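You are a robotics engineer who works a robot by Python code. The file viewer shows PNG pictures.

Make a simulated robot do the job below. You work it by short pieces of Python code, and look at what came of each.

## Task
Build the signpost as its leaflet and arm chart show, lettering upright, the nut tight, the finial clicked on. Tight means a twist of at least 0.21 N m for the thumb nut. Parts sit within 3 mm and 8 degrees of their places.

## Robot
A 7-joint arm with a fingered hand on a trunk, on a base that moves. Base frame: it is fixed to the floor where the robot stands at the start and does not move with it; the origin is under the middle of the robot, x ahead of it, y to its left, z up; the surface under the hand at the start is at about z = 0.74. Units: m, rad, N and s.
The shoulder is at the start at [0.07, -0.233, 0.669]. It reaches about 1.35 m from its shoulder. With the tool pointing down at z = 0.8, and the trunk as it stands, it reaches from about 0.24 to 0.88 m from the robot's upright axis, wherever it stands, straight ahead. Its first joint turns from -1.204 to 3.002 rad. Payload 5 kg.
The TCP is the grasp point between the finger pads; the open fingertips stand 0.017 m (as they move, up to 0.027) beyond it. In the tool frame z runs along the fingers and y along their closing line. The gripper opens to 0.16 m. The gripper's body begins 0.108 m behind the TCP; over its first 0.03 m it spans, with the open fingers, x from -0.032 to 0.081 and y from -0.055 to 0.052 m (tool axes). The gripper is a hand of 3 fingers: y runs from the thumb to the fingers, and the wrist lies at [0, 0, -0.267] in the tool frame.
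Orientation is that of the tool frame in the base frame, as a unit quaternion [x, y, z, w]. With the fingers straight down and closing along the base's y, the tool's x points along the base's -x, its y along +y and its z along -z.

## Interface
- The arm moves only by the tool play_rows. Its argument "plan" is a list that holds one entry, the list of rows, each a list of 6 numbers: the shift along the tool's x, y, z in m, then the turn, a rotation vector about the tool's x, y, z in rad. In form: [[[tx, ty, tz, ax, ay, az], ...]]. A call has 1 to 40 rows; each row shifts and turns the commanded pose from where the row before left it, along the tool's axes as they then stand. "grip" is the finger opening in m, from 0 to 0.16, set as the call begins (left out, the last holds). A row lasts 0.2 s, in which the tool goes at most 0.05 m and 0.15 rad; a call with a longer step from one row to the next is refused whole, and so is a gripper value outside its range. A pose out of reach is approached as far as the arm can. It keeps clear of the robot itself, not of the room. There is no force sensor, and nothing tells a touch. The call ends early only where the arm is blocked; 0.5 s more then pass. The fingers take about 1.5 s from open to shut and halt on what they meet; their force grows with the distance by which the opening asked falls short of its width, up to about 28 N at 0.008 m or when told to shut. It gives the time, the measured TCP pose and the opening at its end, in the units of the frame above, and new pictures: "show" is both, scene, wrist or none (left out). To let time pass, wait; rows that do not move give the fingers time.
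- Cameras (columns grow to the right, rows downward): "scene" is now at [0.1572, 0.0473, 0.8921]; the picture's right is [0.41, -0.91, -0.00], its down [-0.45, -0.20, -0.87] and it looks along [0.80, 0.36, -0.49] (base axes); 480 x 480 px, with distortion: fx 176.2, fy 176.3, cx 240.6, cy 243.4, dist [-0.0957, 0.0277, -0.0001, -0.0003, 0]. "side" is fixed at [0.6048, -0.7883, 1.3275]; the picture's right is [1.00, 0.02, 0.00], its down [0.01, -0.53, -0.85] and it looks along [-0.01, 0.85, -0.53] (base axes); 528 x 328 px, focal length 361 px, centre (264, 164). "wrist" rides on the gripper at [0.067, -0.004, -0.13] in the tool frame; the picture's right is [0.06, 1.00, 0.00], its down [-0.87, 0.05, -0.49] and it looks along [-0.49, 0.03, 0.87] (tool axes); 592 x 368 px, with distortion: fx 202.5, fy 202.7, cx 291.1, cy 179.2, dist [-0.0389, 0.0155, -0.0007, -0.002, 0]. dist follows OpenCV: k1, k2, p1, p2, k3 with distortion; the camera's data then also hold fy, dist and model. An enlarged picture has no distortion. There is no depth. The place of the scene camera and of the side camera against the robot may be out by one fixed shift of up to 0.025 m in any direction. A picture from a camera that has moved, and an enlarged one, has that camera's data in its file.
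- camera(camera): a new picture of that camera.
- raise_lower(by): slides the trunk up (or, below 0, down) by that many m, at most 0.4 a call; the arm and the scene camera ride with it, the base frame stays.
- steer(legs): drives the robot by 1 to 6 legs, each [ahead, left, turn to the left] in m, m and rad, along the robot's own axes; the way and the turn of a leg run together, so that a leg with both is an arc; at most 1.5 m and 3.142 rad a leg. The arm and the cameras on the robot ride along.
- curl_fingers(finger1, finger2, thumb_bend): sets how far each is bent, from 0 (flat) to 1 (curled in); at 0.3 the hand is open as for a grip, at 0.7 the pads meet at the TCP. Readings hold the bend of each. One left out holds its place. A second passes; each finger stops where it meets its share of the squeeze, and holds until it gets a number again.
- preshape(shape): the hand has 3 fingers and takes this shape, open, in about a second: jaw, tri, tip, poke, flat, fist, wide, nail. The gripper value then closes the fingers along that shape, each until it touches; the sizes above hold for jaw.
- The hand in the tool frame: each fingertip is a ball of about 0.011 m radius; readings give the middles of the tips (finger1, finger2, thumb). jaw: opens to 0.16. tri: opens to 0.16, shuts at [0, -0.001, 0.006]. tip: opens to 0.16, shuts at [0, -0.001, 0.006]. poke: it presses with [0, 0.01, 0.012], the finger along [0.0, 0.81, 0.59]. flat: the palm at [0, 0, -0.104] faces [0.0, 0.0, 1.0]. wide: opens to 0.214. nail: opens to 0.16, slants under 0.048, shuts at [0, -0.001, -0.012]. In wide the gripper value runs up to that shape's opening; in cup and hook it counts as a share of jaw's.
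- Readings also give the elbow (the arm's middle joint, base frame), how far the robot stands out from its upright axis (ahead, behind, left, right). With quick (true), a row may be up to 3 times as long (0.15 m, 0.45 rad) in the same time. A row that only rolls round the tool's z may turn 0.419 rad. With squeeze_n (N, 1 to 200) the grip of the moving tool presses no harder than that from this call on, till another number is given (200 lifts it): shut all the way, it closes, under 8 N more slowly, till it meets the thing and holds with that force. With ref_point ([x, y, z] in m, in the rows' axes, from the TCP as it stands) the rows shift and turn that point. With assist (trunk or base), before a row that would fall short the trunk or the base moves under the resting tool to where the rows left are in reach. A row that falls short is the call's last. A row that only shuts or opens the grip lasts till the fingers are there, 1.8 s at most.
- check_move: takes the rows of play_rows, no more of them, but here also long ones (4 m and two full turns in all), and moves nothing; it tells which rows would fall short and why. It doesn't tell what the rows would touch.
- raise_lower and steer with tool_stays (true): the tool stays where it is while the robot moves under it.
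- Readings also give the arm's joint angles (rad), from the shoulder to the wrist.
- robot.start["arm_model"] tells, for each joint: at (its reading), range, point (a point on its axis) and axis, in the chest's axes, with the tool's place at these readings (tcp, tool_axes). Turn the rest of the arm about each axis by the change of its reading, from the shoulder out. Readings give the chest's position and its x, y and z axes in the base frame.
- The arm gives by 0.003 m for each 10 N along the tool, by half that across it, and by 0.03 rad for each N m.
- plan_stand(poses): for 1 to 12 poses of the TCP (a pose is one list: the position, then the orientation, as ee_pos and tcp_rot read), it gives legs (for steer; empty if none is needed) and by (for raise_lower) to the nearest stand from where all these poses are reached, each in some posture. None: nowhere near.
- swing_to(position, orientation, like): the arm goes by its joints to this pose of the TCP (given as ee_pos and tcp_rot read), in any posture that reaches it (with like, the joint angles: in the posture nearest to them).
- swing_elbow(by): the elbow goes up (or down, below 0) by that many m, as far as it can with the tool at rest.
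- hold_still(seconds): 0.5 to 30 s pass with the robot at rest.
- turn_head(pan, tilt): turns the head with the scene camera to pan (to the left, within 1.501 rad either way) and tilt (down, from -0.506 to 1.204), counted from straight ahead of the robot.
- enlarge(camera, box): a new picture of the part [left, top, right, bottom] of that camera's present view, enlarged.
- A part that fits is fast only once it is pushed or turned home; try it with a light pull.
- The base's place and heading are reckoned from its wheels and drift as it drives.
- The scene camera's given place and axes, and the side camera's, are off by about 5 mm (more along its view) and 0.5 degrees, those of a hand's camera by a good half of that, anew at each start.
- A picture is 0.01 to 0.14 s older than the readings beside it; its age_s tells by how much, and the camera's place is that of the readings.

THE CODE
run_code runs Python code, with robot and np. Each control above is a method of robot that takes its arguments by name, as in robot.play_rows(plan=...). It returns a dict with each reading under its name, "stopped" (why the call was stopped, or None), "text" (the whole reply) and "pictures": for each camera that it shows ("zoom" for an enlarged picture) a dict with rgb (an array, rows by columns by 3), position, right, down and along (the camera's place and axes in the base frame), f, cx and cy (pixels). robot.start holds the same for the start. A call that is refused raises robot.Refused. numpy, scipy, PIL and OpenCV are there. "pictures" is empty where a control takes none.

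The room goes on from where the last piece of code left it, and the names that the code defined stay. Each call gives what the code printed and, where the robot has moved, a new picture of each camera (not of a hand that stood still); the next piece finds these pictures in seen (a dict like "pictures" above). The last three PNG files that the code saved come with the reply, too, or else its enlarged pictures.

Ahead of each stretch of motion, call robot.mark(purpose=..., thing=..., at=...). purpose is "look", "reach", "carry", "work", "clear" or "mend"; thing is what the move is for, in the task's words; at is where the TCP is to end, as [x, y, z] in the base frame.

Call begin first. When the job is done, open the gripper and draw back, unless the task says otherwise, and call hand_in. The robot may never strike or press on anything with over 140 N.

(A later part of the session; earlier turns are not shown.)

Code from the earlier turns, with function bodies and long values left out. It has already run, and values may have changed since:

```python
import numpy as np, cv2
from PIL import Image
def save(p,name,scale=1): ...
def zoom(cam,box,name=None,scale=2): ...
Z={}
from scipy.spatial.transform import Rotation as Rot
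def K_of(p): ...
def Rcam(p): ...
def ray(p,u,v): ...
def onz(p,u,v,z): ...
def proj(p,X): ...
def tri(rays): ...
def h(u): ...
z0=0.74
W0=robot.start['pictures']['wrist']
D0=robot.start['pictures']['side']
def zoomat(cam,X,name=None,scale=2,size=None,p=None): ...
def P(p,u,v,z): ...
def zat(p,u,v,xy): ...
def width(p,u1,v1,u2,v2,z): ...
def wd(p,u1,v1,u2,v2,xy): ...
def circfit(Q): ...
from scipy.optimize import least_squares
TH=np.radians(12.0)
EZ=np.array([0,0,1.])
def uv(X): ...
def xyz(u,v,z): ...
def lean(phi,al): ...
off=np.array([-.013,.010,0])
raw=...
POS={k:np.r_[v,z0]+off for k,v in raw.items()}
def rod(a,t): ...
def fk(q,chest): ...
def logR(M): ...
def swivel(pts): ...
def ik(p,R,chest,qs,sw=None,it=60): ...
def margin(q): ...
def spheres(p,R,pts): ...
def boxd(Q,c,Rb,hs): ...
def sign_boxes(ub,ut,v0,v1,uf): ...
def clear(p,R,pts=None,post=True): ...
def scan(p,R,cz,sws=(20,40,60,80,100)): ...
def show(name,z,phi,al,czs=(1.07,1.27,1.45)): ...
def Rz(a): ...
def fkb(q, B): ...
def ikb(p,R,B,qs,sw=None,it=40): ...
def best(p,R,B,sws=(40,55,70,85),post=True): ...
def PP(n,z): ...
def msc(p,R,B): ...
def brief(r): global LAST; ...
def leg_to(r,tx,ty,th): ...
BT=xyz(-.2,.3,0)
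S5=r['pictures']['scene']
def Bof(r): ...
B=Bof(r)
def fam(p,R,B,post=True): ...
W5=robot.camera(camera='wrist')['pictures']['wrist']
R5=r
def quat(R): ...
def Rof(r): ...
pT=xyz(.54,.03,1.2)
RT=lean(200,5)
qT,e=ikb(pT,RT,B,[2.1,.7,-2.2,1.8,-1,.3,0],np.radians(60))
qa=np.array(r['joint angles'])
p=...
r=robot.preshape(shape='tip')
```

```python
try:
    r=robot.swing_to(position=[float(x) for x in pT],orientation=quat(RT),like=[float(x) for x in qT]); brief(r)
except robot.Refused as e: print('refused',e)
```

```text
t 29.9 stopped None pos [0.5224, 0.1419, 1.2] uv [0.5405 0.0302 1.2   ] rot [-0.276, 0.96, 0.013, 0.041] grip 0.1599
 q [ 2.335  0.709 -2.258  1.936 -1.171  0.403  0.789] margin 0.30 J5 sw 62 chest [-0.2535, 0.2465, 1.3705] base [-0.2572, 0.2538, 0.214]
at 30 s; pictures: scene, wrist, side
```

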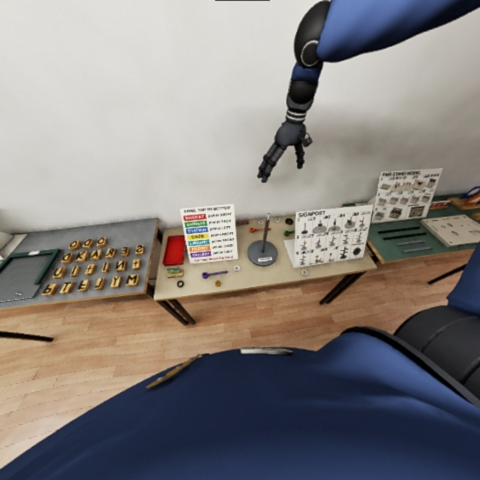

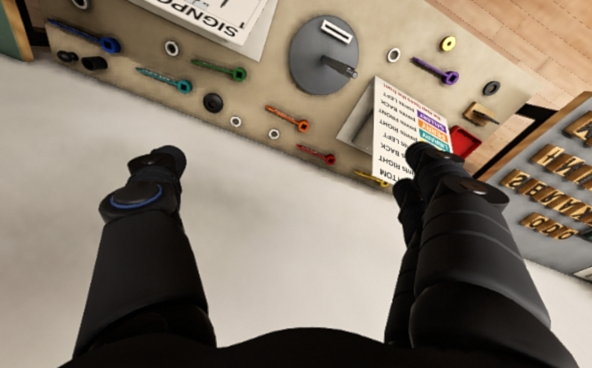

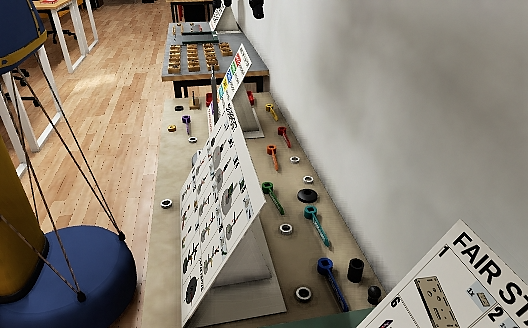

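```python
from scipy.ndimage import map_coordinates, gaussian_filter
def pj(p,X):
    c=(np.atleast_2d(X)-p['position'])@Rcam(p)
    if p.get('dist') is not None: return np.atleast_2d(proj(p,X))
    return np.c_[c[:,0]/c[:,2]*p['f']+p['cx'],c[:,1]/c[:,2]*p['f']+p['cy']]
def circ(c,r,n=48,a0=0,a1=2*np.pi,R=np.eye(3)):
    a=np.linspace(a0,a1,n,endpoint=False);return np.array(c)+r*np.c_[np.cos(a),np.sin(a),0*a]@R.T, np.c_[-np.sin(a),np.cos(a),0*a]@R.T
def seg(a,b,n=10,m=0.1):
    a=np.array(a,float);b=np.array(b,float);t=np.linspace(m,1-m,n)[:,None];return a+(b-a)*t,np.tile((b-a)/np.linalg.norm(b-a),(n,1))
def cat(*L): return np.vstack([l[0] for l in L]),np.vstack([l[1] for l in L])
def prep(p):
    if '_g' not in p: p['_g']=gaussian_filter(np.sqrt(p['rgb'].astype(np.float32)+4)*16,(0.8,0.8,0))
    return p['_g']
def edges(p,X,T,w,thr=2.0):
    g=prep(p);a=pj(p,X);t=pj(p,X+1e-4*T)-a;t/=np.linalg.norm(t,axis=1)[:,None]+1e-12;n=np.c_[-t[:,1],t[:,0]]
    s=np.arange(-w-1,w+1.01,0.5);prof=0
    for k in(-1.5,0,1.5):
        Q=a[:,None]+s[None,:,None]*n[:,None]+k*t[:,None]
        prof=prof+np.stack([map_coordinates(g[...,c],[Q[...,1],Q[...,0]],order=1,mode='nearest') for c in range(3)],-1)/3
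    G=np.linalg.norm(prof[:,2:]-prof[:,:-2],axis=2);ss=s[1:-1]
    Gw=G*np.exp(-0.5*(ss/(w*0.9))**2);i=np.clip(Gw.argmax(1),1,len(ss)-2);k=np.arange(len(i))
    for _ in range(2): i=np.clip(i+(G[k,i+1]>G[k,i]).astype(int)-(G[k,i-1]>G[k,i]).astype(int),1,len(ss)-2)
    den=G[k,i-1]-2*G[k,i]+G[k,i+1];d=ss[i]+0.5*np.clip(0.5*(G[k,i-1]-G[k,i+1])/np.minimum(den,-1e-6),-1,1)
    H,W=g.shape[:2];ok=(G[k,i]>thr)&(a[:,0]>3)&(a[:,0]<W-4)&(a[:,1]>3)&(a[:,1]<H-4)
    return a+d[:,None]*n,n,ok,G[k,i]
def score(p,X,T):
    g=prep(p);a=pj(p,X);t=pj(p,X+1e-4*T)-a;t/=np.linalg.norm(t,axis=1)[:,None]+1e-12;n=np.c_[-t[:,1],t[:,0]]
    f=lambda Q:np.stack([map_coordinates(g[...,c],[Q[:,1],Q[:,0]],order=1,mode='nearest') for c in range(3)],-1)
    return np.sqrt(np.linalg.norm(f(a+1.5*n)-f(a-1.5*n),axis=1)).mean()
def efit(pics,model,x0,sig,ws=(6,4,2.5,2),grid=None,thr=2.0):
    x0=np.array(x0,float);x=x0.copy();sig=np.array(sig,float)
    if grid:
        bs=-1
        for dx in np.arange(-grid,grid+1e-9,.001):
            for dy in np.arange(-grid,grid+1e-9,.001):
                y=x0.copy();y[0]+=dx;y[1]+=dy;s=sum(score(p,*model(y,p)) for p in pics)
                if s>bs:bs=s;x=y
    for w in ws:
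        E=[edges(p,*model(x,p),w,thr) for p in pics]
        def f(y): return np.concatenate([(((pj(p,model(x0+y*sig,p)[0])-e[0])*e[1]).sum(1))[e[2]] for p,e in zip(pics,E)]+[y*0.7])
        s=least_squares(f,(x-x0)/sig,loss='cauchy',f_scale=max(.7,w/4),diff_step=None);x=x0+s.x*sig
    res=s.fun[:-len(x)];return x,(float(np.median(np.abs(res))),float((np.abs(res)<1).sum()/sum(len(e[2]) for e in E)))
def draw(p,X,crop=None,scale=2,col=(0,255,0),pad=25,gam=0.7):
    im=(255*(p['rgb']/255.)**gam).astype(np.uint8);im=cv2.resize(im,None,fx=scale,fy=scale,interpolation=cv2.INTER_CUBIC)
    a=(pj(p,X)+.5)*scale-.5
    for u,v in a:
        if abs(u)<1e4 and abs(v)<1e4: cv2.circle(im,(int(round(u*16)),int(round(v*16))),14,col,-1,cv2.LINE_AA,4)
    if crop:
        l,t=np.maximum(a.min(0)-pad*scale,0).astype(int);rr,b=(a.max(0)+pad*scale).astype(int);im=im[t:b,l:rr]
    return im
def montage(ims,name,hh=260,W=1300):
    rows=[[]];w=0
    for im in ims:
        if im.size==0: continue
        s=min(hh/im.shape[0],W/im.shape[1]);im=cv2.resize(im,None,fx=s,fy=s,interpolation=cv2.INTER_AREA if s<1 else cv2.INTER_CUBIC)[:hh,:W]
        if w+im.shape[1]>W:rows.append([]);w=0
        rows[-1].append(im);w+=im.shape[1]+3
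    W=max(sum(i.shape[1]+3 for i in rw) for rw in rows);out=np.full((len(rows)*(hh+3),W,3),255,np.uint8)
    for j,rw in enumerate(rows):
        x=0
        for im in rw: out[j*(hh+3):j*(hh+3)+im.shape[0],x:x+im.shape[1]]=im;x+=im.shape[1]+3
    Image.fromarray(out).save(name)
HT={'ring':.008,'arm':.020,'washer':.008,'nut':.013,'sleeve':.04,'collar':.016}
ARMS=['gallery','ferry','library','cafe','station','gardens','market']
def kind(n): return 'arm' if n in ARMS else ('ring' if n.startswith('ring') else n)
def armpts(c,yaw,ro=.0155,s=.0074,R0=np.eye(3),L=.105):
    R=R0@Rz(yaw);c=np.array(c);f=lambda a,b:c+R@np.array([a,b,0])
    return cat(circ(c,ro,36,.25,2*np.pi-.2,R),seg(f(s,s),f(-s,s),6,.15),seg(f(-s,s),f(-s,-s),6,.15),seg(f(-s,-s),f(s,-s),6,.15),seg(f(s,-s),f(s,s),6,.15),seg(f(.018,.002),f(L,.002),16,0),seg(f(.018,-.002),f(L,-.002),16,0))
def m_ring(z): return lambda x,p:cat(circ([x[0],x[1],z],x[2]),circ([x[0],x[1],z],x[3],36))
def m_arm(z): return lambda x,p:armpts([x[0],x[1],z],x[2],x[3],x[4])
YAW={'gallery':np.arctan2(.3427-.461,.3207-.2908),'ferry':np.arctan2(.113-.2314,.6307-.6137),'library':np.arctan2(-.1945+.0834,.7403-.7096),'cafe':np.arctan2(.4644-.5784,.6376-.606),'station':np.arctan2(-.3645+.2589,.7511-.7227),'gardens':np.arctan2(-.0902-.0207,.6432-.6013),'market':np.arctan2(.253-.3677,.6744-.6506)}
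RAD={'ring':(.0145,.0103),'washer':(.0175,.0095),'nut':(.014,.004),'sleeve':(.0143,.0103)}
def fitpart(p,n,c,grid=.006,zt=None):
    k=kind(n);z=(z0 if zt is None else zt)+HT[k]
    if k=='arm': m=m_arm(z);x,q=efit([p],m,[c[0],c[1],YAW[n],.0155,.0074],[.01,.01,.1,.001,.001],grid=grid)
    elif k=='collar':
        m=lambda x,p:cat(circ([x[0],x[1],z-.008],x[2],64),circ([x[0],x[1],z],x[3],24));x,q=efit([p],m,[c[0],c[1],.027,.0103],[.01,.01,.001,.001],grid=grid)
    else: m=m_ring(z);x,q=efit([p],m,[c[0],c[1],*RAD[k]],[.01,.01,.001,.001],grid=grid)
    return x,q,m(x,p)[0],z
OBS=[]   # observations: state, camera, name, picture, centre pixel
def observe(state,cam,full,names,offs=np.zeros(3),grid=.006,out='a.png'):
    ims=[]
    for n in names:
        c=POS[n]+offs;aim=c+[0,0,.01]+(0.04*np.array([np.cos(YAW[n]),np.sin(YAW[n]),0]) if n in ARMS else 0)
        p=zoomat(cam,aim,p=full);x,q,X,z=fitpart(p,n,c,grid)
        OBS.append(dict(state=state,cam=cam,n=n,p=p,px=pj(p,[x[0],x[1],z])[0],x=x,q=q))
        print(f'{n:8s}',x,'med %.2f in %.2f'%q);ims.append(draw(p,X,True,pad=8))
    montage(ims,out,hh=200)
W6=robot.camera(camera='wrist')['pictures']['wrist'];R6=r
observe('w6','wrist',W6,['collar','ringA','ringC','ringD','ringE','ferry','gardens','library','market','gallery','nut','washer','station'],grid=.01)
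observe('side','side',D0,['collar','ringA','ringB','ringC','ringD','ringE','ringF','ferry','gardens','library','market','gallery','cafe','station','nut','washer','sleeve'],offs=-off,grid=.003,out='b.png')
```

```text
collar   [ 0.7014 -0.0001  0.0268  0.0101] med 0.26 in 0.82
ringA    [ 0.6383 -0.1346  0.0146  0.0102] med 0.11 in 1.00
ringC    [0.6779 0.1869 0.0146 0.0101] med 0.05 in 1.00
ringD    [0.7104 0.0756 0.0146 0.0101] med 0.07 in 1.00
ringE    [0.3323 0.3144 0.0146 0.0102] med 0.07 in 1.00
ferry    [ 0.6044  0.242  -1.4328  0.0154  0.0073] med 0.10 in 0.89
gardens  [ 0.5921  0.0275 -1.2157  0.0155  0.0074] med 0.18 in 0.86
library  [ 0.7017 -0.077  -1.3239  0.0155  0.0073] med 0.12 in 0.93
market   [ 0.6421  0.3794 -1.3694  0.0153  0.0073] med 0.14 in 0.88
gallery  [ 0.2789  0.4724 -1.3241  0.0153  0.0073] med 0.36 in 0.97
nut      [0.2405 0.3999 0.0141 0.0045] med 0.33 in 0.93
washer   [0.2248 0.5915 0.018  0.0102] med 0.08 in 1.00
station  [ 0.7157 -0.2548 -1.3281  0.0155  0.0073] med 0.14 in 0.91
collar   [ 0.7095 -0.0067  0.0266  0.01  ] med 0.26 in 0.80
ringA    [ 0.6468 -0.1394  0.0144  0.0102] med 0.05 in 1.00
ringB    [ 0.6745 -0.3254  0.0144  0.0102] med 0.06 in 1.00
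ringC    [0.6861 0.1783 0.0144 0.0101] med 0.05 in 1.00
ringD    [0.7181 0.0681 0.0144 0.0101] med 0.05 in 1.00
ringE    [0.3435 0.3052 0.0143 0.01  ] med 0.06 in 0.96
ringF    [ 0.3392 -0.0477  0.0144  0.0102] med 0.06 in 1.00
ferry    [ 0.6138  0.231  -1.4358  0.015   0.0073] med 0.20 in 0.87
gardens  [ 0.6014  0.0192 -1.2148  0.0152  0.0073] med 0.21 in 0.98
library  [ 0.7099 -0.0844 -1.2988  0.0152  0.0073] med 0.42 in 0.70
market   [ 0.6511  0.3671 -1.3722  0.015   0.0072] med 0.18 in 0.89
gallery  [ 0.2907  0.4604 -1.3234  0.0153  0.0074] med 0.11 in 0.98
cafe     [ 0.6063  0.5773 -1.3103  0.0152  0.0072] med 0.12 in 1.00
station  [ 0.7235 -0.2595 -1.3292  0.0153  0.0073] med 0.25 in 0.98
nut      [0.2524 0.389  0.0148 0.0043] med 0.20 in 0.95
washer   [0.2365 0.5804 0.0178 0.01  ] med 0.09 in 0.98
sleeve   [ 0.782  -0.2787  0.0143  0.0103] med 0.07 in 0.96
at 30 s; pictures: a.png, b.png
```

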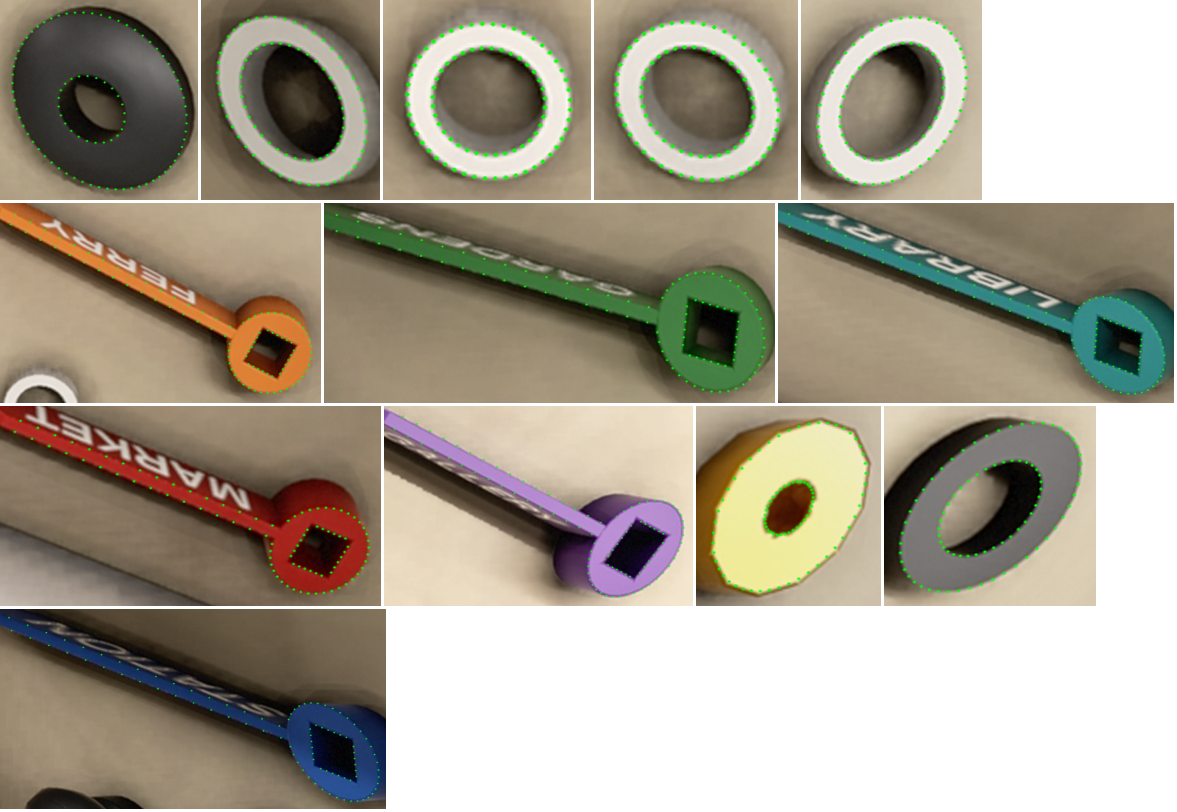

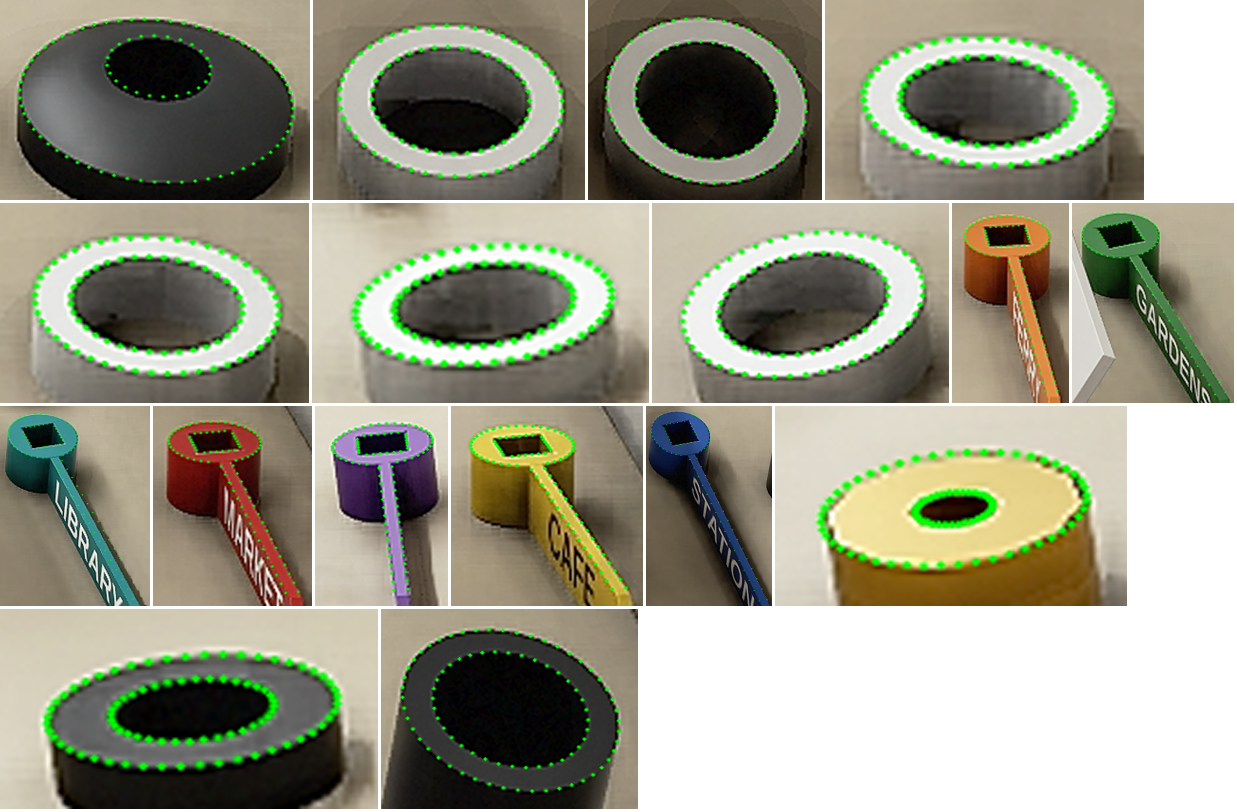

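```python
def mount(r,p):
    R=Rof(r);return R.T@(np.array(p['position'])-r['ee_pos']),Rot.from_matrix(R.T@Rcam(p)).as_rotvec()
for rr,p in[(robot.start,W0),(R5,W5),(R6,W6)]: print(*mount(rr,p))
ims=[]
for st,key,names in[('w5','w5a',['ringE','nut','gallery']),('w5','w5b',['washer']),('w0','w0_nut',['nut']),('w0','w0_ringE',['ringE']),('w0','w0_wash',['washer']),('w0','w0_gal',['gallery']),('w0','w0_ringF',['ringF'])]:
    for n in names:
        p=Z[key];x,q,X,z=fitpart(p,n,POS[n],.008);OBS.append(dict(state=st,cam='wrist',n=n,p=p,px=pj(p,[x[0],x[1],z])[0],x=x,q=q));print(st,n,x,q);ims.append(draw(p,X,True,pad=8))
montage(ims,'a.png',hh=130)
Z['post6']=zoomat('wrist',[0.44,0.19,0.93],'b.png',p=W6,scale=1.5); Z['slot6']=zoomat('wrist',[0.40,0.18,0.76],'c.png',p=W6,scale=1.5)
```

```text
[ 0.0676 -0.0053 -0.1307] [-0.4158 -0.3891  1.4745]
[ 0.0663 -0.0046 -0.1304] [-0.413  -0.3868  1.4744]
[ 0.0671 -0.0046 -0.1296] [-0.4109 -0.3884  1.4723]
w5 ringE [0.3344 0.3175 0.0146 0.0099] (0.05065883800816483, 1.0)
w5 nut [0.2422 0.4042 0.015  0.0039] (0.14405074217933425, 0.8452380952380952)
w5 gallery [ 0.2805  0.4765 -1.2795  0.0155  0.0073] (0.21697744296890303, 0.75)
w5 washer [0.226  0.5949 0.0183 0.0096] (0.3270956739805993, 0.9166666666666666)
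w0 nut [0.2409 0.4021 0.0146 0.0043] (0.24874877607794188, 0.9166666666666666)
w0 ringE [0.3332 0.3147 0.0147 0.0103] (0.08434692091985733, 1.0)
w0 washer [0.2257 0.5947 0.0181 0.0104] (0.12373485442010065, 0.9047619047619048)
w0 gallery [ 0.2794  0.4747 -1.3265  0.0155  0.0074] (0.19626557036925457, 1.0)
w0 ringF [ 0.3279 -0.0442  0.0147  0.0103] (0.07675946807851544, 1.0)
at 30 s; pictures: a.png, b.png, c.png
```

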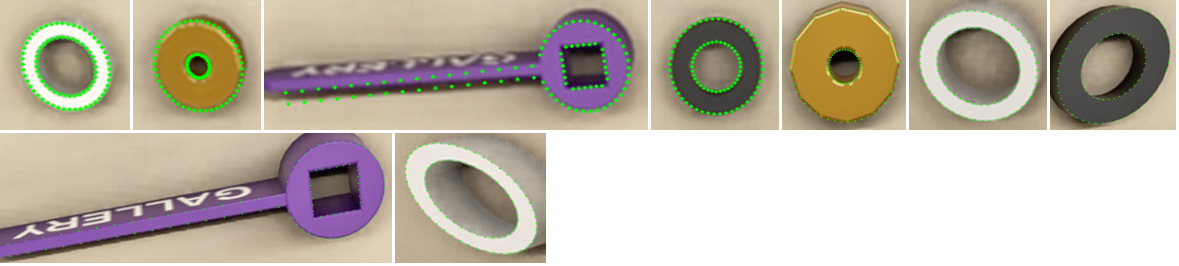

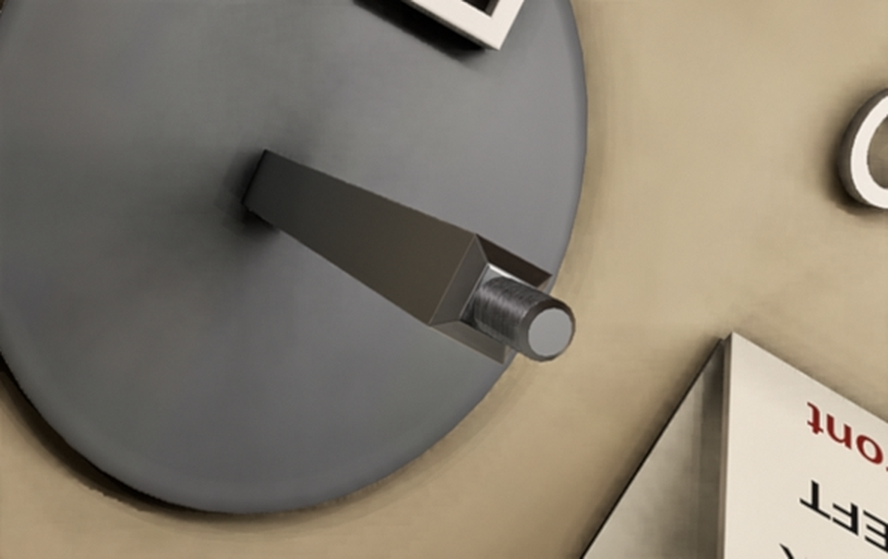

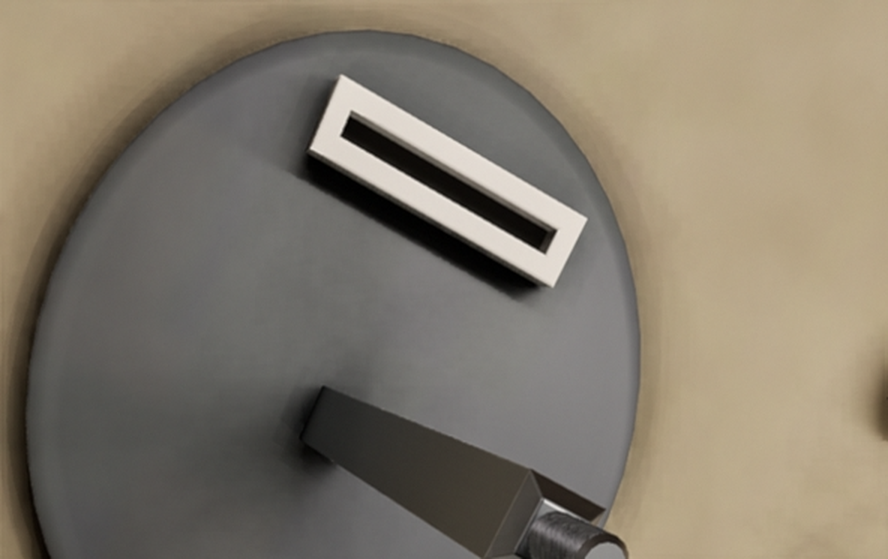

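```python
def hs(u,s): return (u+.5)/s-.5
Z['top_s']=zoomat('side',[0.451,0.18,1.0],'a.png',p=D0,scale=2)
def rect(c,yaw,a,b,n=(5,12)):
    R=Rz(yaw);f=lambda x,y:np.array(c)+R@np.array([x,y,0])
    return cat(seg(f(a,b),f(-a,b),n[0],.2),seg(f(-a,b),f(-a,-b),n[1]),seg(f(-a,-b),f(a,-b),n[0],.2),seg(f(a,-b),f(a,b),n[1]))
p=Z['slot6'];c=onz(p,hs(448,1.5),hs(181,1.5),z0+.026)
m_slot=lambda z:(lambda x,p:cat(rect([x[0],x[1],z],x[2],x[3],x[4]),rect([x[0],x[1],z],x[2],x[5],x[6],(3,12))))
x,q=efit([p],m_slot(z0+.026),[c[0],c[1],TH,.0085,.037,.0028,.031],[.01,.01,.1,.002,.002,.002,.002]);print('slot',x,np.degrees(x[2]),q)
OBS.append(dict(state='w6',cam='wrist',n='slot',p=p,px=pj(p,[x[0],x[1],z0+.026])[0],x=x,q=q))
p=Z['post6'];c=onz(p,hs(549,1.5),hs(330,1.5),1.04)
x,q=efit([p],lambda x,p:circ([x[0],x[1],1.04],x[2],32),[c[0],c[1],.003],[.01,.01,.001],ws=(3,2,2));print('top',x,q)
OBS.append(dict(state='w6',cam='wrist',n='top',p=p,px=pj(p,[x[0],x[1],1.04])[0],x=x,q=q))
for a,b,z in[((475,234),(429,323),1.003),((551,275),(503,364),1.003),((266,150),(243,202),.754)]:
    A=onz(p,hs(a[0],1.5),hs(a[1],1.5),z);Bq=onz(p,hs(b[0],1.5),hs(b[1],1.5),z);print(A,Bq,np.linalg.norm(A-Bq),np.degrees(np.arctan2(*(Bq-A)[1::-1])))
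```

```text
slot [0.3841 0.167  0.2072 0.0087 0.0364 0.0022 0.0305] 11.872849806108677 (0.06357297683681475, 1.0)
top [0.4404 0.1809 0.003 ] (0.09250568673350398, 1.0)
[0.4351 0.1725 1.003 ] [0.4484 0.1753 1.003 ] 0.013598286873630714 12.009040679061446
[0.4322 0.1863 1.003 ] [0.4458 0.1893 1.003 ] 0.013886655435299707 12.275037738241272
[0.4355 0.1713 0.754 ] [0.4485 0.1741 0.754 ] 0.013312217520120323 12.347717985833304
at 30 s; pictures: a.png
```

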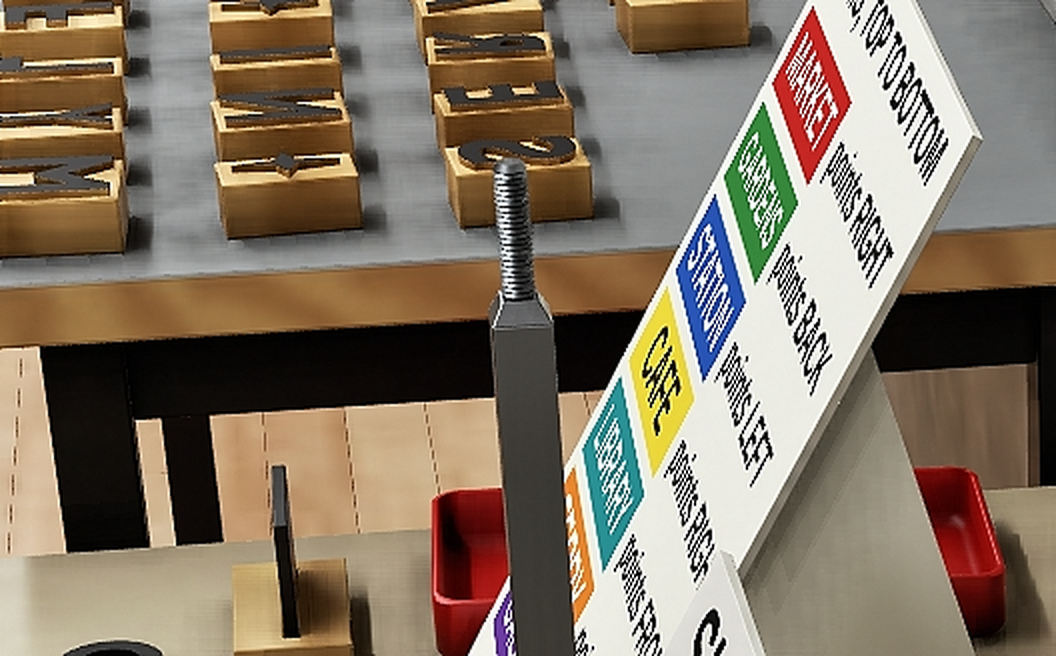

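```python
def addobs(state,cam,n,p,u,v,s=2,sg=0.7): OBS.append(dict(state=state,cam=cam,n=n,p=p,px=np.array([hs(u,s),hs(v,s)]),sg=sg))
addobs('side','side','top',Z['top_s'],509,163)
addobs('side','side','sqFR',Z['top_s'],492,331); addobs('side','side','sqBR',Z['top_s'],552,324)
for n,a in[('sqFR',(475,234)),('sqBR',(429,323)),('sqFL',(551,275)),('sqBL',(503,364)),('ftFR',(266,150)),('ftBR',(243,202))]: addobs('w6','wrist',n,Z['post6'],*a,s=1.5)
addobs('w5','wrist','slot',Z['w5a'],150.5,147.5,s=1,sg=1); addobs('w5','wrist','top',Z['w5a'],46.5,321,s=1,sg=1.5)
OBS[:]=[o for o in OBS if not(o['state']=='w5' and o['n']=='gallery')]
CAL={'wrist':np.zeros(6),'side':np.r_[off,0,0,0],'scene':np.zeros(6)}
def corr(p,cam,dx=None,st=None):
    d=CAL[cam] if dx is None else dx;Rc=Rcam(p);pos=np.array(p['position'],float)
    if cam=='side': pos=pos+d[:3];Rc=Rc@Rot.from_rotvec(d[3:6]).as_matrix()
    else: pos=pos+Rc@d[:3];Rc=Rc@Rot.from_rotvec(d[3:6]).as_matrix()
    if st is not None: Rs=Rot.from_rotvec(st[3:]).as_matrix();pos=pos+st[:3];Rc=Rs@Rc
    q=dict(p);q.update(position=pos,right=Rc[:,0],down=Rc[:,1],along=Rc[:,2]);return q
G={'zt':.74,'ztop':1.04,'zsq':1.003,'hw':.0069,'hb':.014,'hslot':.026,'px':.441,'py':.181,'pyaw':TH,'su':-.058}
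GS={'zt':.005,'ztop':.01,'zsq':.01,'hw':.0003,'hb':.001,'hslot':.002,'px':.02,'py':.02,'pyaw':.02,'su':.005}
def feat(n,g,xy):
    c=np.array([g['px'],g['py'],0]);R=Rz(g['pyaw'])
    if n=='top':return c+g['ztop']*EZ
    if n=='slot':return c+R@[g['su'],0,g['zt']+g['hslot']]
    if n[:2] in('sq','ft'):return c+R@[g['hw']*(1 if n[2]=='B' else -1),g['hw']*(1 if n[3]=='L' else -1),g['zsq'] if n[:2]=='sq' else g['zt']+g['hb']]
    return np.r_[xy[n],g['zt']+HT[kind(n)]]
STN={}
def solveBA(verbose=True,ps=(.0003,.001)):
    names=sorted({o['n'] for o in OBS if o['n'] in POS});states=sorted({o['state'] for o in OBS if o['cam']!='side'});gk=list(GS)
    G0={'zt':.74,'ztop':1.04,'zsq':1.003,'hw':.0069,'hb':.014,'hslot':.026,'px':.441,'py':.181,'pyaw':TH,'su':-.058}
    x0=np.r_[np.zeros(6),off,0,0,0,[G0[k] for k in gk],np.concatenate([POS[n][:2] for n in names]),np.zeros(6*len(states))]
    sg=np.r_[[.003]*3,[.005]*3,[.015]*3,[.009]*3,[GS[k] for k in gk],[.05]*(2*len(names)),np.concatenate([[.005,.005,.001,.002,.002,.01] if s=='w0' else [ps[0]]*3+[ps[1]]*3 for s in states])]
    def un(y):
        x=x0+y*sg;g=dict(zip(gk,x[12:12+len(gk)]));i=12+len(gk);xy={n:x[i+2*j:i+2*j+2] for j,n in enumerate(names)};i+=2*len(names)
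        return x[:6],x[6:12],g,xy,{s:x[i+6*j:i+6*j+6] for j,s in enumerate(states)}
    def f(y):
        w,s,g,xy,st=un(y);out=[];cache={}
        for o in OBS:
            if o['state'] not in cache:
                c=corr(o['p'],o['cam'],w if o['cam']=='wrist' else s,st.get(o['state']));cache[o['state']]=(c['position'],Rcam(c))
            pos,Rc=cache[o['state']];c=(feat(o['n'],g,xy)-pos)@Rc;p=o['p']
            out.append((np.array([c[0]/c[2]*p['f']+p['cx'],c[1]/c[2]*p['f']+p['cy']])-o['px'])/o.get('sg',.5))
        return np.r_[np.concatenate(out),y]
    s=least_squares(f,np.zeros(len(x0)),loss='soft_l1',f_scale=2);w,sd,g,xy,st=un(s.x)
    C=np.linalg.inv(s.jac.T@s.jac);e=np.sqrt(np.diag(C))*sg
    CAL['wrist']=w;CAL['side']=sd;G.update(g);STN.update(st)
    for n in names:POS[n]=np.r_[xy[n],g['zt']]
    POS['post']=np.array([g['px'],g['py'],g['zt']])
    print('wrist',w,'+-',e[:6]);print('side',sd,'+-',e[6:12]);print({k:(round(float(g[k]),4),round(float(e[12+i]),4)) for i,k in enumerate(gk)})
    if verbose:
        for k in st:print(k,st[k])
    r_=s.fun[:2*len(OBS)].reshape(-1,2);print('rms',np.sqrt((r_**2).mean()),[(o['state'],o['n'],np.round(a,1)) for o,a in zip(OBS,r_) if np.abs(a).max()>2])
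solveBA()
for k in POS:
    if k in raw and k[:2] not in('wa','lt','lb','lf','cf','ct','ed') or k=='washer':print(k,POS[k][:2],uv(POS[k])[:2])
```

```text
wrist [ 0.0003  0.0016  0.0024 -0.0011 -0.0023  0.0044] +- [0.0026 0.0025 0.0027 0.0011 0.0014 0.0023]
side [-0.0126  0.0044  0.0013  0.0025  0.0051  0.0001] +- [0.0042 0.004  0.0029 0.0009 0.0022 0.0015]
{'zt': (0.7407, 0.0027), 'ztop': (1.0437, 0.0026), 'zsq': (1.0077, 0.0026), 'hw': (0.0068, 0.0001), 'hb': (0.0142, 0.0009), 'hslot': (0.026, 0.0012), 'px': (0.4432, 0.0026), 'py': (0.1819, 0.0025), 'pyaw': (0.2093, 0.0055), 'su': (-0.0576, 0.0003)}
w0 [ 0.0019  0.0001 -0.0013  0.0013  0.0011  0.0045]
w5 [ 0.     -0.0001  0.0001 -0.0007 -0.0003 -0.0005]
w6 [-0.      0.0001 -0.      0.0004  0.0001  0.0003]
rms 2.0834879265859843 [('w6', 'ringE', array([-2.3, -0.3])), ('side', 'ringA', array([-0. ,  2.2])), ('side', 'gardens', array([-0.6, -2.3])), ('side', 'library', array([-0.1, -2.1])), ('w6', 'sqBR', array([0.2, 2.5])), ('w5', 'top', array([-16. ,  10.9]))]
collar [0.7024 0.002 ] [ 0.6874 -0.1441]
sleeve [ 0.7738 -0.2715] [ 0.7005 -0.4264]
finial [ 0.7938 -0.324 ] [ 0.7091 -0.482 ]
cafe [0.6012 0.593 ] [0.7114 0.4551]
market [0.6453 0.3806] [0.7103 0.2381]
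ferry [0.607  0.2435] [0.6444 0.112 ]
gardens [0.5937 0.0297] [ 0.5869 -0.0944]
library [ 0.7024 -0.075 ] [ 0.6714 -0.2194]
station [ 0.7152 -0.2519] [ 0.6472 -0.3951]
ringA [ 0.6387 -0.1317] [ 0.5974 -0.2616]
ringB [ 0.6657 -0.3183] [ 0.585  -0.4497]
ringC [0.6798 0.1886] [0.7042 0.0431]
ringD [0.7115 0.0774] [ 0.7121 -0.0722]
ringE [0.3361 0.3168] [0.3946 0.2399]
ringF [ 0.3306 -0.0383] [ 0.3154 -0.1062]
gallery [0.2832 0.4751] [0.3758 0.4059]
nut [0.2448 0.4031] [0.3232 0.3434]
washer [0.2299 0.5942] [0.3484 0.5334]
post [0.4432 0.1819] [0.4713 0.0857]
map [0.282 0.636] [0.4081 0.5635]
at 30 s; pictures: none, as the robot has not moved
```

```python
OBS[:]=[o for o in OBS if not(o['state']=='w5' and o['n']=='top')]
solveBA(False)
zt=G['zt']
def cs(p): return corr(p,'side')
def cw(p): return corr(p,'wrist')
for k,n,a in[('s1','wall',(607,0)),('s1','wall',(872,460)),('s3','wall',(738,183)),('s1','lfoot',(291,561)),('s3','cfoot',(711,441)),('s3','cfoot2',(652,276))]: print(n,uv(P(cs(Z[k]),*a,zt)))
Z['ltl6']=zoomat('wrist',[0.5,0.05,1.0],p=W6);Z['ctr6']=zoomat('wrist',[0.54,0.345,1.0],p=W6)
montage([Z['ltl6']['rgb'],Z['ctr6']['rgb']],'a.png',hh=368,W=1300)
Z['fin_s']=Z['sleeve_s']; POS['finial']=P(cs(Z['sleeve_s']),718,585,zt); print(uv(POS['finial']))
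```

```text
wrist [-0.0004  0.0013  0.0019 -0.0006 -0.0016  0.0042] +- [0.0026 0.0025 0.0027 0.0011 0.0014 0.0023]
side [-0.0118  0.0012  0.0026  0.0019  0.0045  0.0002] +- [0.0041 0.0041 0.0028 0.0009 0.0022 0.0015]
{'zt': (0.7396, 0.0027), 'ztop': (1.0438, 0.0025), 'zsq': (1.0076, 0.0026), 'hw': (0.0068, 0.0001), 'hb': (0.0144, 0.001), 'hslot': (0.0254, 0.0012), 'px': (0.4431, 0.0026), 'py': (0.1811, 0.0025), 'pyaw': (0.206, 0.0055), 'su': (-0.0579, 0.0003)}
rms 0.7822466121357671 [('side', 'ringA', array([0.1, 2.3])), ('w6', 'sqBR', array([0.2, 2.1]))]
wall [ 0.7494 -0.2341  0.7396]
wall [ 0.7469 -0.4801  0.7396]
wall [0.7541 0.6589 0.7396]
lfoot [ 0.5439 -0.4796  0.7396]
cfoot [0.6434 0.2214 0.7396]
cfoot2 [0.6528 0.4845 0.7396]
[ 0.7136 -0.4882  0.7396]
at 30 s; pictures: a.png
```

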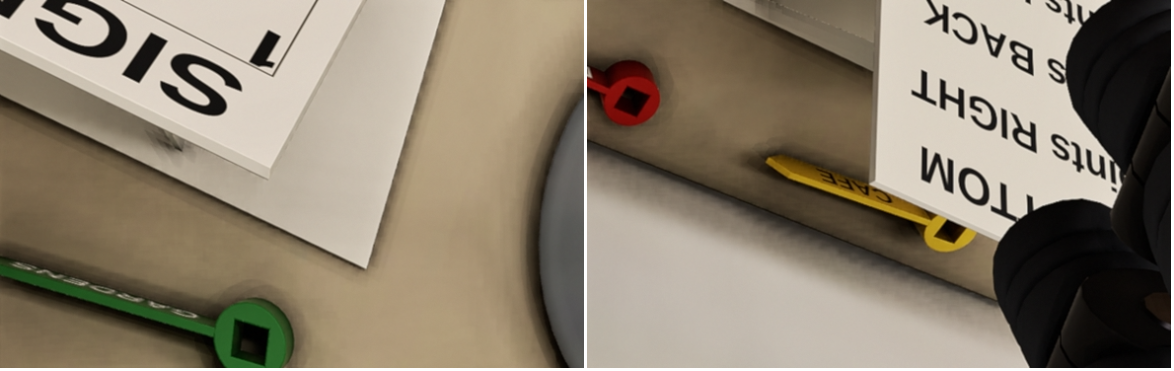

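```python
k=373/368
lt=tri([ray(cw(Z['ltl6']),272*k,167*k),ray(cs(Z['top_s']),h(724),h(552))]);print('leaf top',uv(lt[0]),lt[1])
ct=tri([ray(cw(Z['ctr6']),(875-587)*k,183*k),ray(cs(Z['top_s']),h(975),h(133))]);print('chart top',uv(ct[0]),ct[1])
print('leaf foot',uv(onz(cw(Z['ltl6']),367*k,268*k,zt+.003)),'chart bottom',uv(onz(cw(Z['w5b']),86,247,zt+.003)),uv(onz(cw(Z['w5b']),370,250,zt+.003)))
print('back edge',uv(onz(cw(Z['ctr6']),(700-587)*k,184*k,zt)),uv(onz(cw(Z['ctr6']),(980-587)*k,294*k,zt)))
OB={'leaf':sign_boxes(.352,.506,-.478,-.054,.546),'chart':sign_boxes(.455,.606,.222,.488,.648)};WALL=.750;POSTUV=uv(POS['post'])[:2]
from scipy.spatial.transform import Slerp
from scipy.interpolate import CubicSpline, PchipInterpolator
CMD=[pT.copy(),RT.copy()]
def path(wps,vmax=.04,wmax=.12,ease=True,blend=.04,vend=None):
    """poses along blended way points, from the commanded pose"""
    Ps=np.array([CMD[0]]+[w[0] for w in wps]);Rs=[CMD[1]]+[w[1] for w in wps]
    d=[max(np.linalg.norm(Ps[i+1]-Ps[i]),np.linalg.norm(logR(Rs[i].T@Rs[i+1]))*vmax/wmax,1e-6) for i in range(len(wps))]
    s=np.r_[0,np.cumsum(d)];Ltot=s[-1];ds=.001;n=max(int(Ltot/ds),8);ss=np.linspace(0,Ltot,n+1)
    Pp=np.stack([np.interp(ss,s,Ps[:,k]) for k in range(3)],1);Q=Slerp(s,Rot.from_matrix(np.array(Rs)))(np.clip(ss,0,s[-1])).as_quat()
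    for i in range(1,len(Q)):
        if Q[i]@Q[i-1]<0:Q[i]*=-1
    if len(wps)>1 and blend:
        A=np.c_[Pp,Q];w=max(1,min(int(blend/(Ltot/n)),n//2));pad=np.vstack([2*A[0]-A[w:0:-1],A,2*A[-1]-A[-2:-w-2:-1]]);ker=np.bartlett(2*w+1);ker/=ker.sum()
        A=np.stack([np.convolve(pad[:,k],ker,'valid') for k in range(7)],1);Pp=A[:,:3];Q=A[:,3:]
    ve=vmax*.4 if vend is None else vend
    steps=[];
    N=1
    while True:
        i=np.arange(N);v=np.minimum(vmax,np.minimum(vmax*.45*(i+1),ve*(N-i))) if ease else np.full(N,vmax)
        if v.sum()>=Ltot-1e-9:break
        N+=1
    c=np.cumsum(v)/v.sum()*Ltot
    return [(np.array([np.interp(x,ss,Pp[:,k]) for k in range(3)]),Rot.from_quat([np.interp(x,ss,Q[:,k]) for k in range(4)]).as_matrix()) for x in c]
def rows_of(poses):
    p,R=CMD;rows=[]
    for pp,RR in poses:
        rows.append([float(x) for x in np.r_[R.T@(pp-p),logR(R.T@RR)]]);p,R=pp,RR
    return rows
def track(poses,q=None,B_=None):
    q=np.array(LAST['joint angles'] if q is None else q,float);B_=Bof(LAST) if B_ is None else B_;out=[]
    for p,R in poses:
        q7=q[6];q,e=ikb(p,R,B_,q);q[6]+=2*np.pi*np.round((q7-q[6])/2/np.pi);pts=fkb(q,B_)[2];out.append((q.copy(),e,clear(p,R,pts),np.degrees(swivel(fk(q,np.zeros(3))[2]))))
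    return out
def preview(poses,q=None):
    o=track(poses,q);m=np.array([margin(a[0]) for a in o]);i=np.unravel_index(m.argmin(),m.shape)
    print('rows',len(poses),'margin %.2f J%d row %d'%(m.min(),i[1]+1,i[0]),'err %.4f'%max(a[1] for a in o),{k:(int(min(a[2][k] for a in o)*1000),int(np.argmin([a[2][k] for a in o]))) for k in o[0][2]},'end q',np.round(o[-1][0],2),'sw %.0f'%o[-1][3]);return o
def play(poses,grip=None,**kw):
    rows=rows_of(poses)
    for i in range(0,len(rows),40):
        a=dict(kw)
        if grip is not None and i==0:a['grip']=float(grip)
        r=robot.play_rows(plan=[rows[i:i+40]],**a)
        j=min(i+40,len(rows))-1;CMD[0],CMD[1]=poses[j][0].copy(),poses[j][1].copy()
        if r['stopped'] or 'short' in r['text']: print('!!',r['stopped'],r['text'][:500]);break
    brief(r);print(' err mm',(np.array(r['ee_pos'])-CMD[0])*1000,'rot mrad',logR(Rof(r)@CMD[1].T)*1000,'tips',r['fingertips'])
    return r
print(logR(Rof(r)@RT.T))
Rc=lean(135,30)
ps=path([(xyz(.675,-.115,1.06),lean(150,20)),(PP('collar',zt+.09),Rc)],blend=.06);preview(ps)
```

```text
leaf top [ 0.5003 -0.059   1.0036] [np.float64(0.000709561814228448), np.float64(0.0007095618142282477)]
chart top [0.6009 0.2213 1.005 ] [np.float64(9.24280265089275e-05), np.float64(9.242802650882311e-05)]
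leaf foot [ 0.5418 -0.059   0.7426] chart bottom [0.4511 0.2259 0.7426] [0.4613 0.4864 0.7426]
back edge [0.7518 0.3118 0.7396] [0.7528 0.5194 0.7396]
[0.0013 0.0023 0.0015]
rows 15 margin 0.05 J3 row 14 err 0.0000 {'leaf': (44, 11), 'chart': (224, 14), 'wall': (19, 14), 'post': (116, 14)} end q [ 1.8   0.58 -2.51  1.59 -0.87 -0.33  1.79] sw 45
at 30 s; pictures: none, as the robot has not moved
```

```python
OB={'leaf':sign_boxes(.352,.503,-.480,-.057,.543),'chart':sign_boxes(.453,.605,.221,.488,.648)}
robot.mark(purpose='reach',thing='collar',at=[float(x) for x in PP('collar',zt+.017)])
r=play(ps,grip=0.078)
print(clear(np.array(r['ee_pos']),Rof(r),fkb(np.array(r['joint angles']),Bof(r))[2]))
Z['hand_s1']=zoom('side',[200,40,400,220],'a.png',2)
```

```text
t 33.5 stopped None pos [0.7021, 0.0014, 0.8295] uv [ 0.687  -0.1446  0.8295] rot [0.273, 0.927, -0.072, 0.247] grip 0.0774
 q [ 1.653  0.721 -2.178  1.578 -1.058 -0.469  1.649] margin 0.39 J3 sw 62 chest [-0.2531, 0.2443, 1.366] base [-0.2572, 0.2538, 0.214]
 err mm [-0.8031  0.4279 -0.0825] rot mrad [2.8924 1.9416 3.523 ] tips [[0.0143, 0.0492, 0.0066], [-0.0157, 0.0488, 0.0072], [0.0011, -0.0503, 0.0053]]
{'leaf': np.float64(0.053577748459256815), 'chart': np.float64(0.22434730778242667), 'wall': np.float64(0.020175087784456328), 'post': np.float64(0.11985347193160917)}
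at 34 s; pictures: scene, wrist, side, a.png
```

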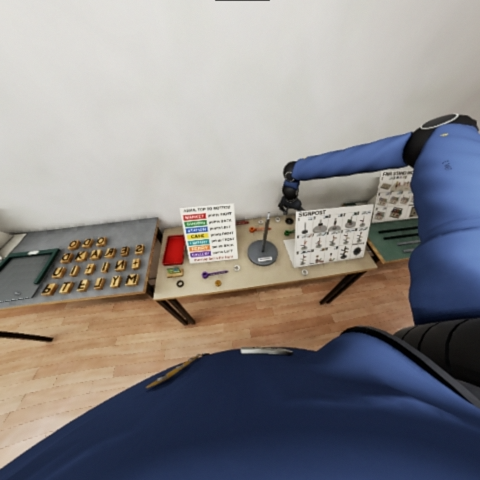

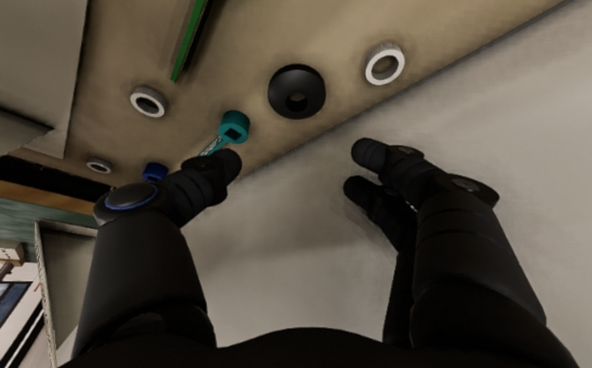

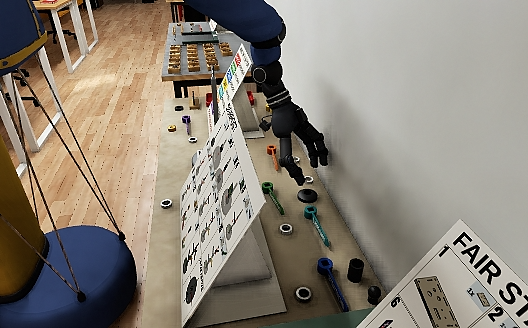

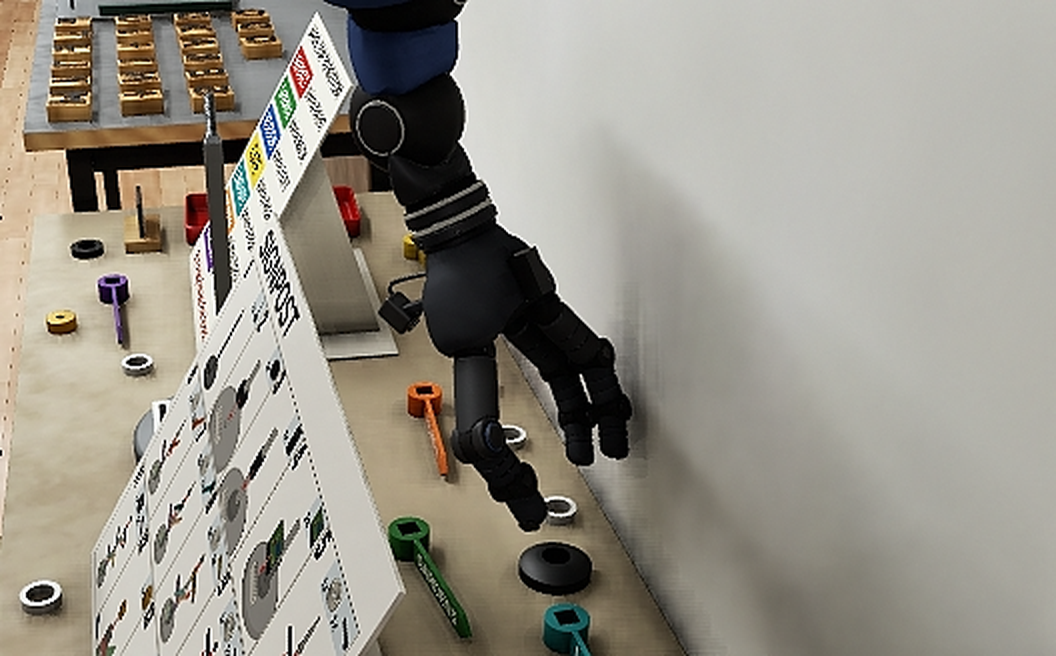

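```python
W7=robot.camera(camera='wrist')['pictures']['wrist'];R7=r
def zoomat(cam,X,name=None,scale=2,size=None,p=None):
    if p is None: p=robot.camera(camera=cam)['pictures'][cam]
    u,v=proj(p,X); H,W=p['rgb'].shape[:2]
    w=W/6 if size is None else size; hh=w*H/W
    l=min(max(u-w/2,0),W-w); t=min(max(v-hh/2,0),H-hh)
    return zoom(cam,[round(l),round(t),round(l+w),round(t+hh)],name,scale)
def observe(state,cam,full,names,grid=.004,out='a.png',hh=160,size=None):
    ims=[]
    for n in names:
        c=POS[n];aim=c+[0,0,.01]+(0.015*np.array([np.cos(YAW[n]),np.sin(YAW[n]),0]) if n in ARMS else 0)
        p=zoomat(cam,aim,p=full,size=size);pc=corr(p,cam);x,q,X,z=fitpart(pc,n,c,grid,zt=G['zt'])
        if q[1]>.6: OBS.append(dict(state=state,cam=cam,n=n,p=p,px=pj(pc,[x[0],x[1],z])[0],x=x,q=q))
        print(f'{n:8s}',x,'d mm',np.round((x[:2]-c[:2])*1000,1),'med %.2f in %.2f'%q);ims.append(draw(pc,X,True,pad=8))
    if out: montage(ims,out,hh=hh)
    return ims
for o in OBS:
    if o['n'] in ARMS and o['state']=='w6':YAW[o['n']]=o['x'][2]
observe('w7','wrist',W7,['collar','ringD','ringA','library','ringB'],size=120)
solveBA(False);zt=G['zt']
Z['hand_s2']=zoom('side',[250,100,350,192],'b.png',2)
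Z['hand_w7']=zoom('wrist',[170,100,470,286],'c.png',2)
```

```text
collar   [0.7074 0.0007 0.0271 0.0102] d mm [ 4.5 -0.2] med 0.35 in 0.70
ringD    [0.7166 0.0773 0.0147 0.0105] d mm [4.6 0.6] med 0.15 in 0.99
ringA    [ 0.6427 -0.1347  0.0147  0.0104] d mm [ 3.5 -1.7] med 0.12 in 0.99
library  [ 0.7069 -0.0764 -1.332   0.0156  0.0074] d mm [ 3.9 -0.3] med 0.34 in 0.76
ringB    [ 0.6699 -0.3237  0.0146  0.0103] d mm [ 3.7 -3.5] med 0.08 in 1.00
wrist [-0.0034  0.0023  0.0009 -0.0015 -0.0012  0.0042] +- [0.001  0.0019 0.0016 0.001  0.0011 0.0016]
side [-0.0105  0.0019  0.0042  0.0019  0.0047  0.0002] +- [0.0015 0.0015 0.0026 0.0009 0.0016 0.0011]
{'zt': (0.7429, 0.0024), 'ztop': (1.0462, 0.0023), 'zsq': (1.0102, 0.0023), 'hw': (0.0068, 0.0001), 'hb': (0.0147, 0.001), 'hslot': (0.0258, 0.0012), 'px': (0.445, 0.0007), 'py': (0.1787, 0.0011), 'pyaw': (0.2054, 0.0051), 'su': (-0.0576, 0.0003)}
rms 0.8593476700411937 [('side', 'collar', array([0.6, 2. ])), ('side', 'ringA', array([0. , 2.8])), ('side', 'library', array([-1.1, -2.9])), ('w6', 'sqBR', array([0.2, 2.1])), ('w7', 'library', array([-0.7,  2.5]))]
at 34 s; pictures: a.png, b.png, c.png
```

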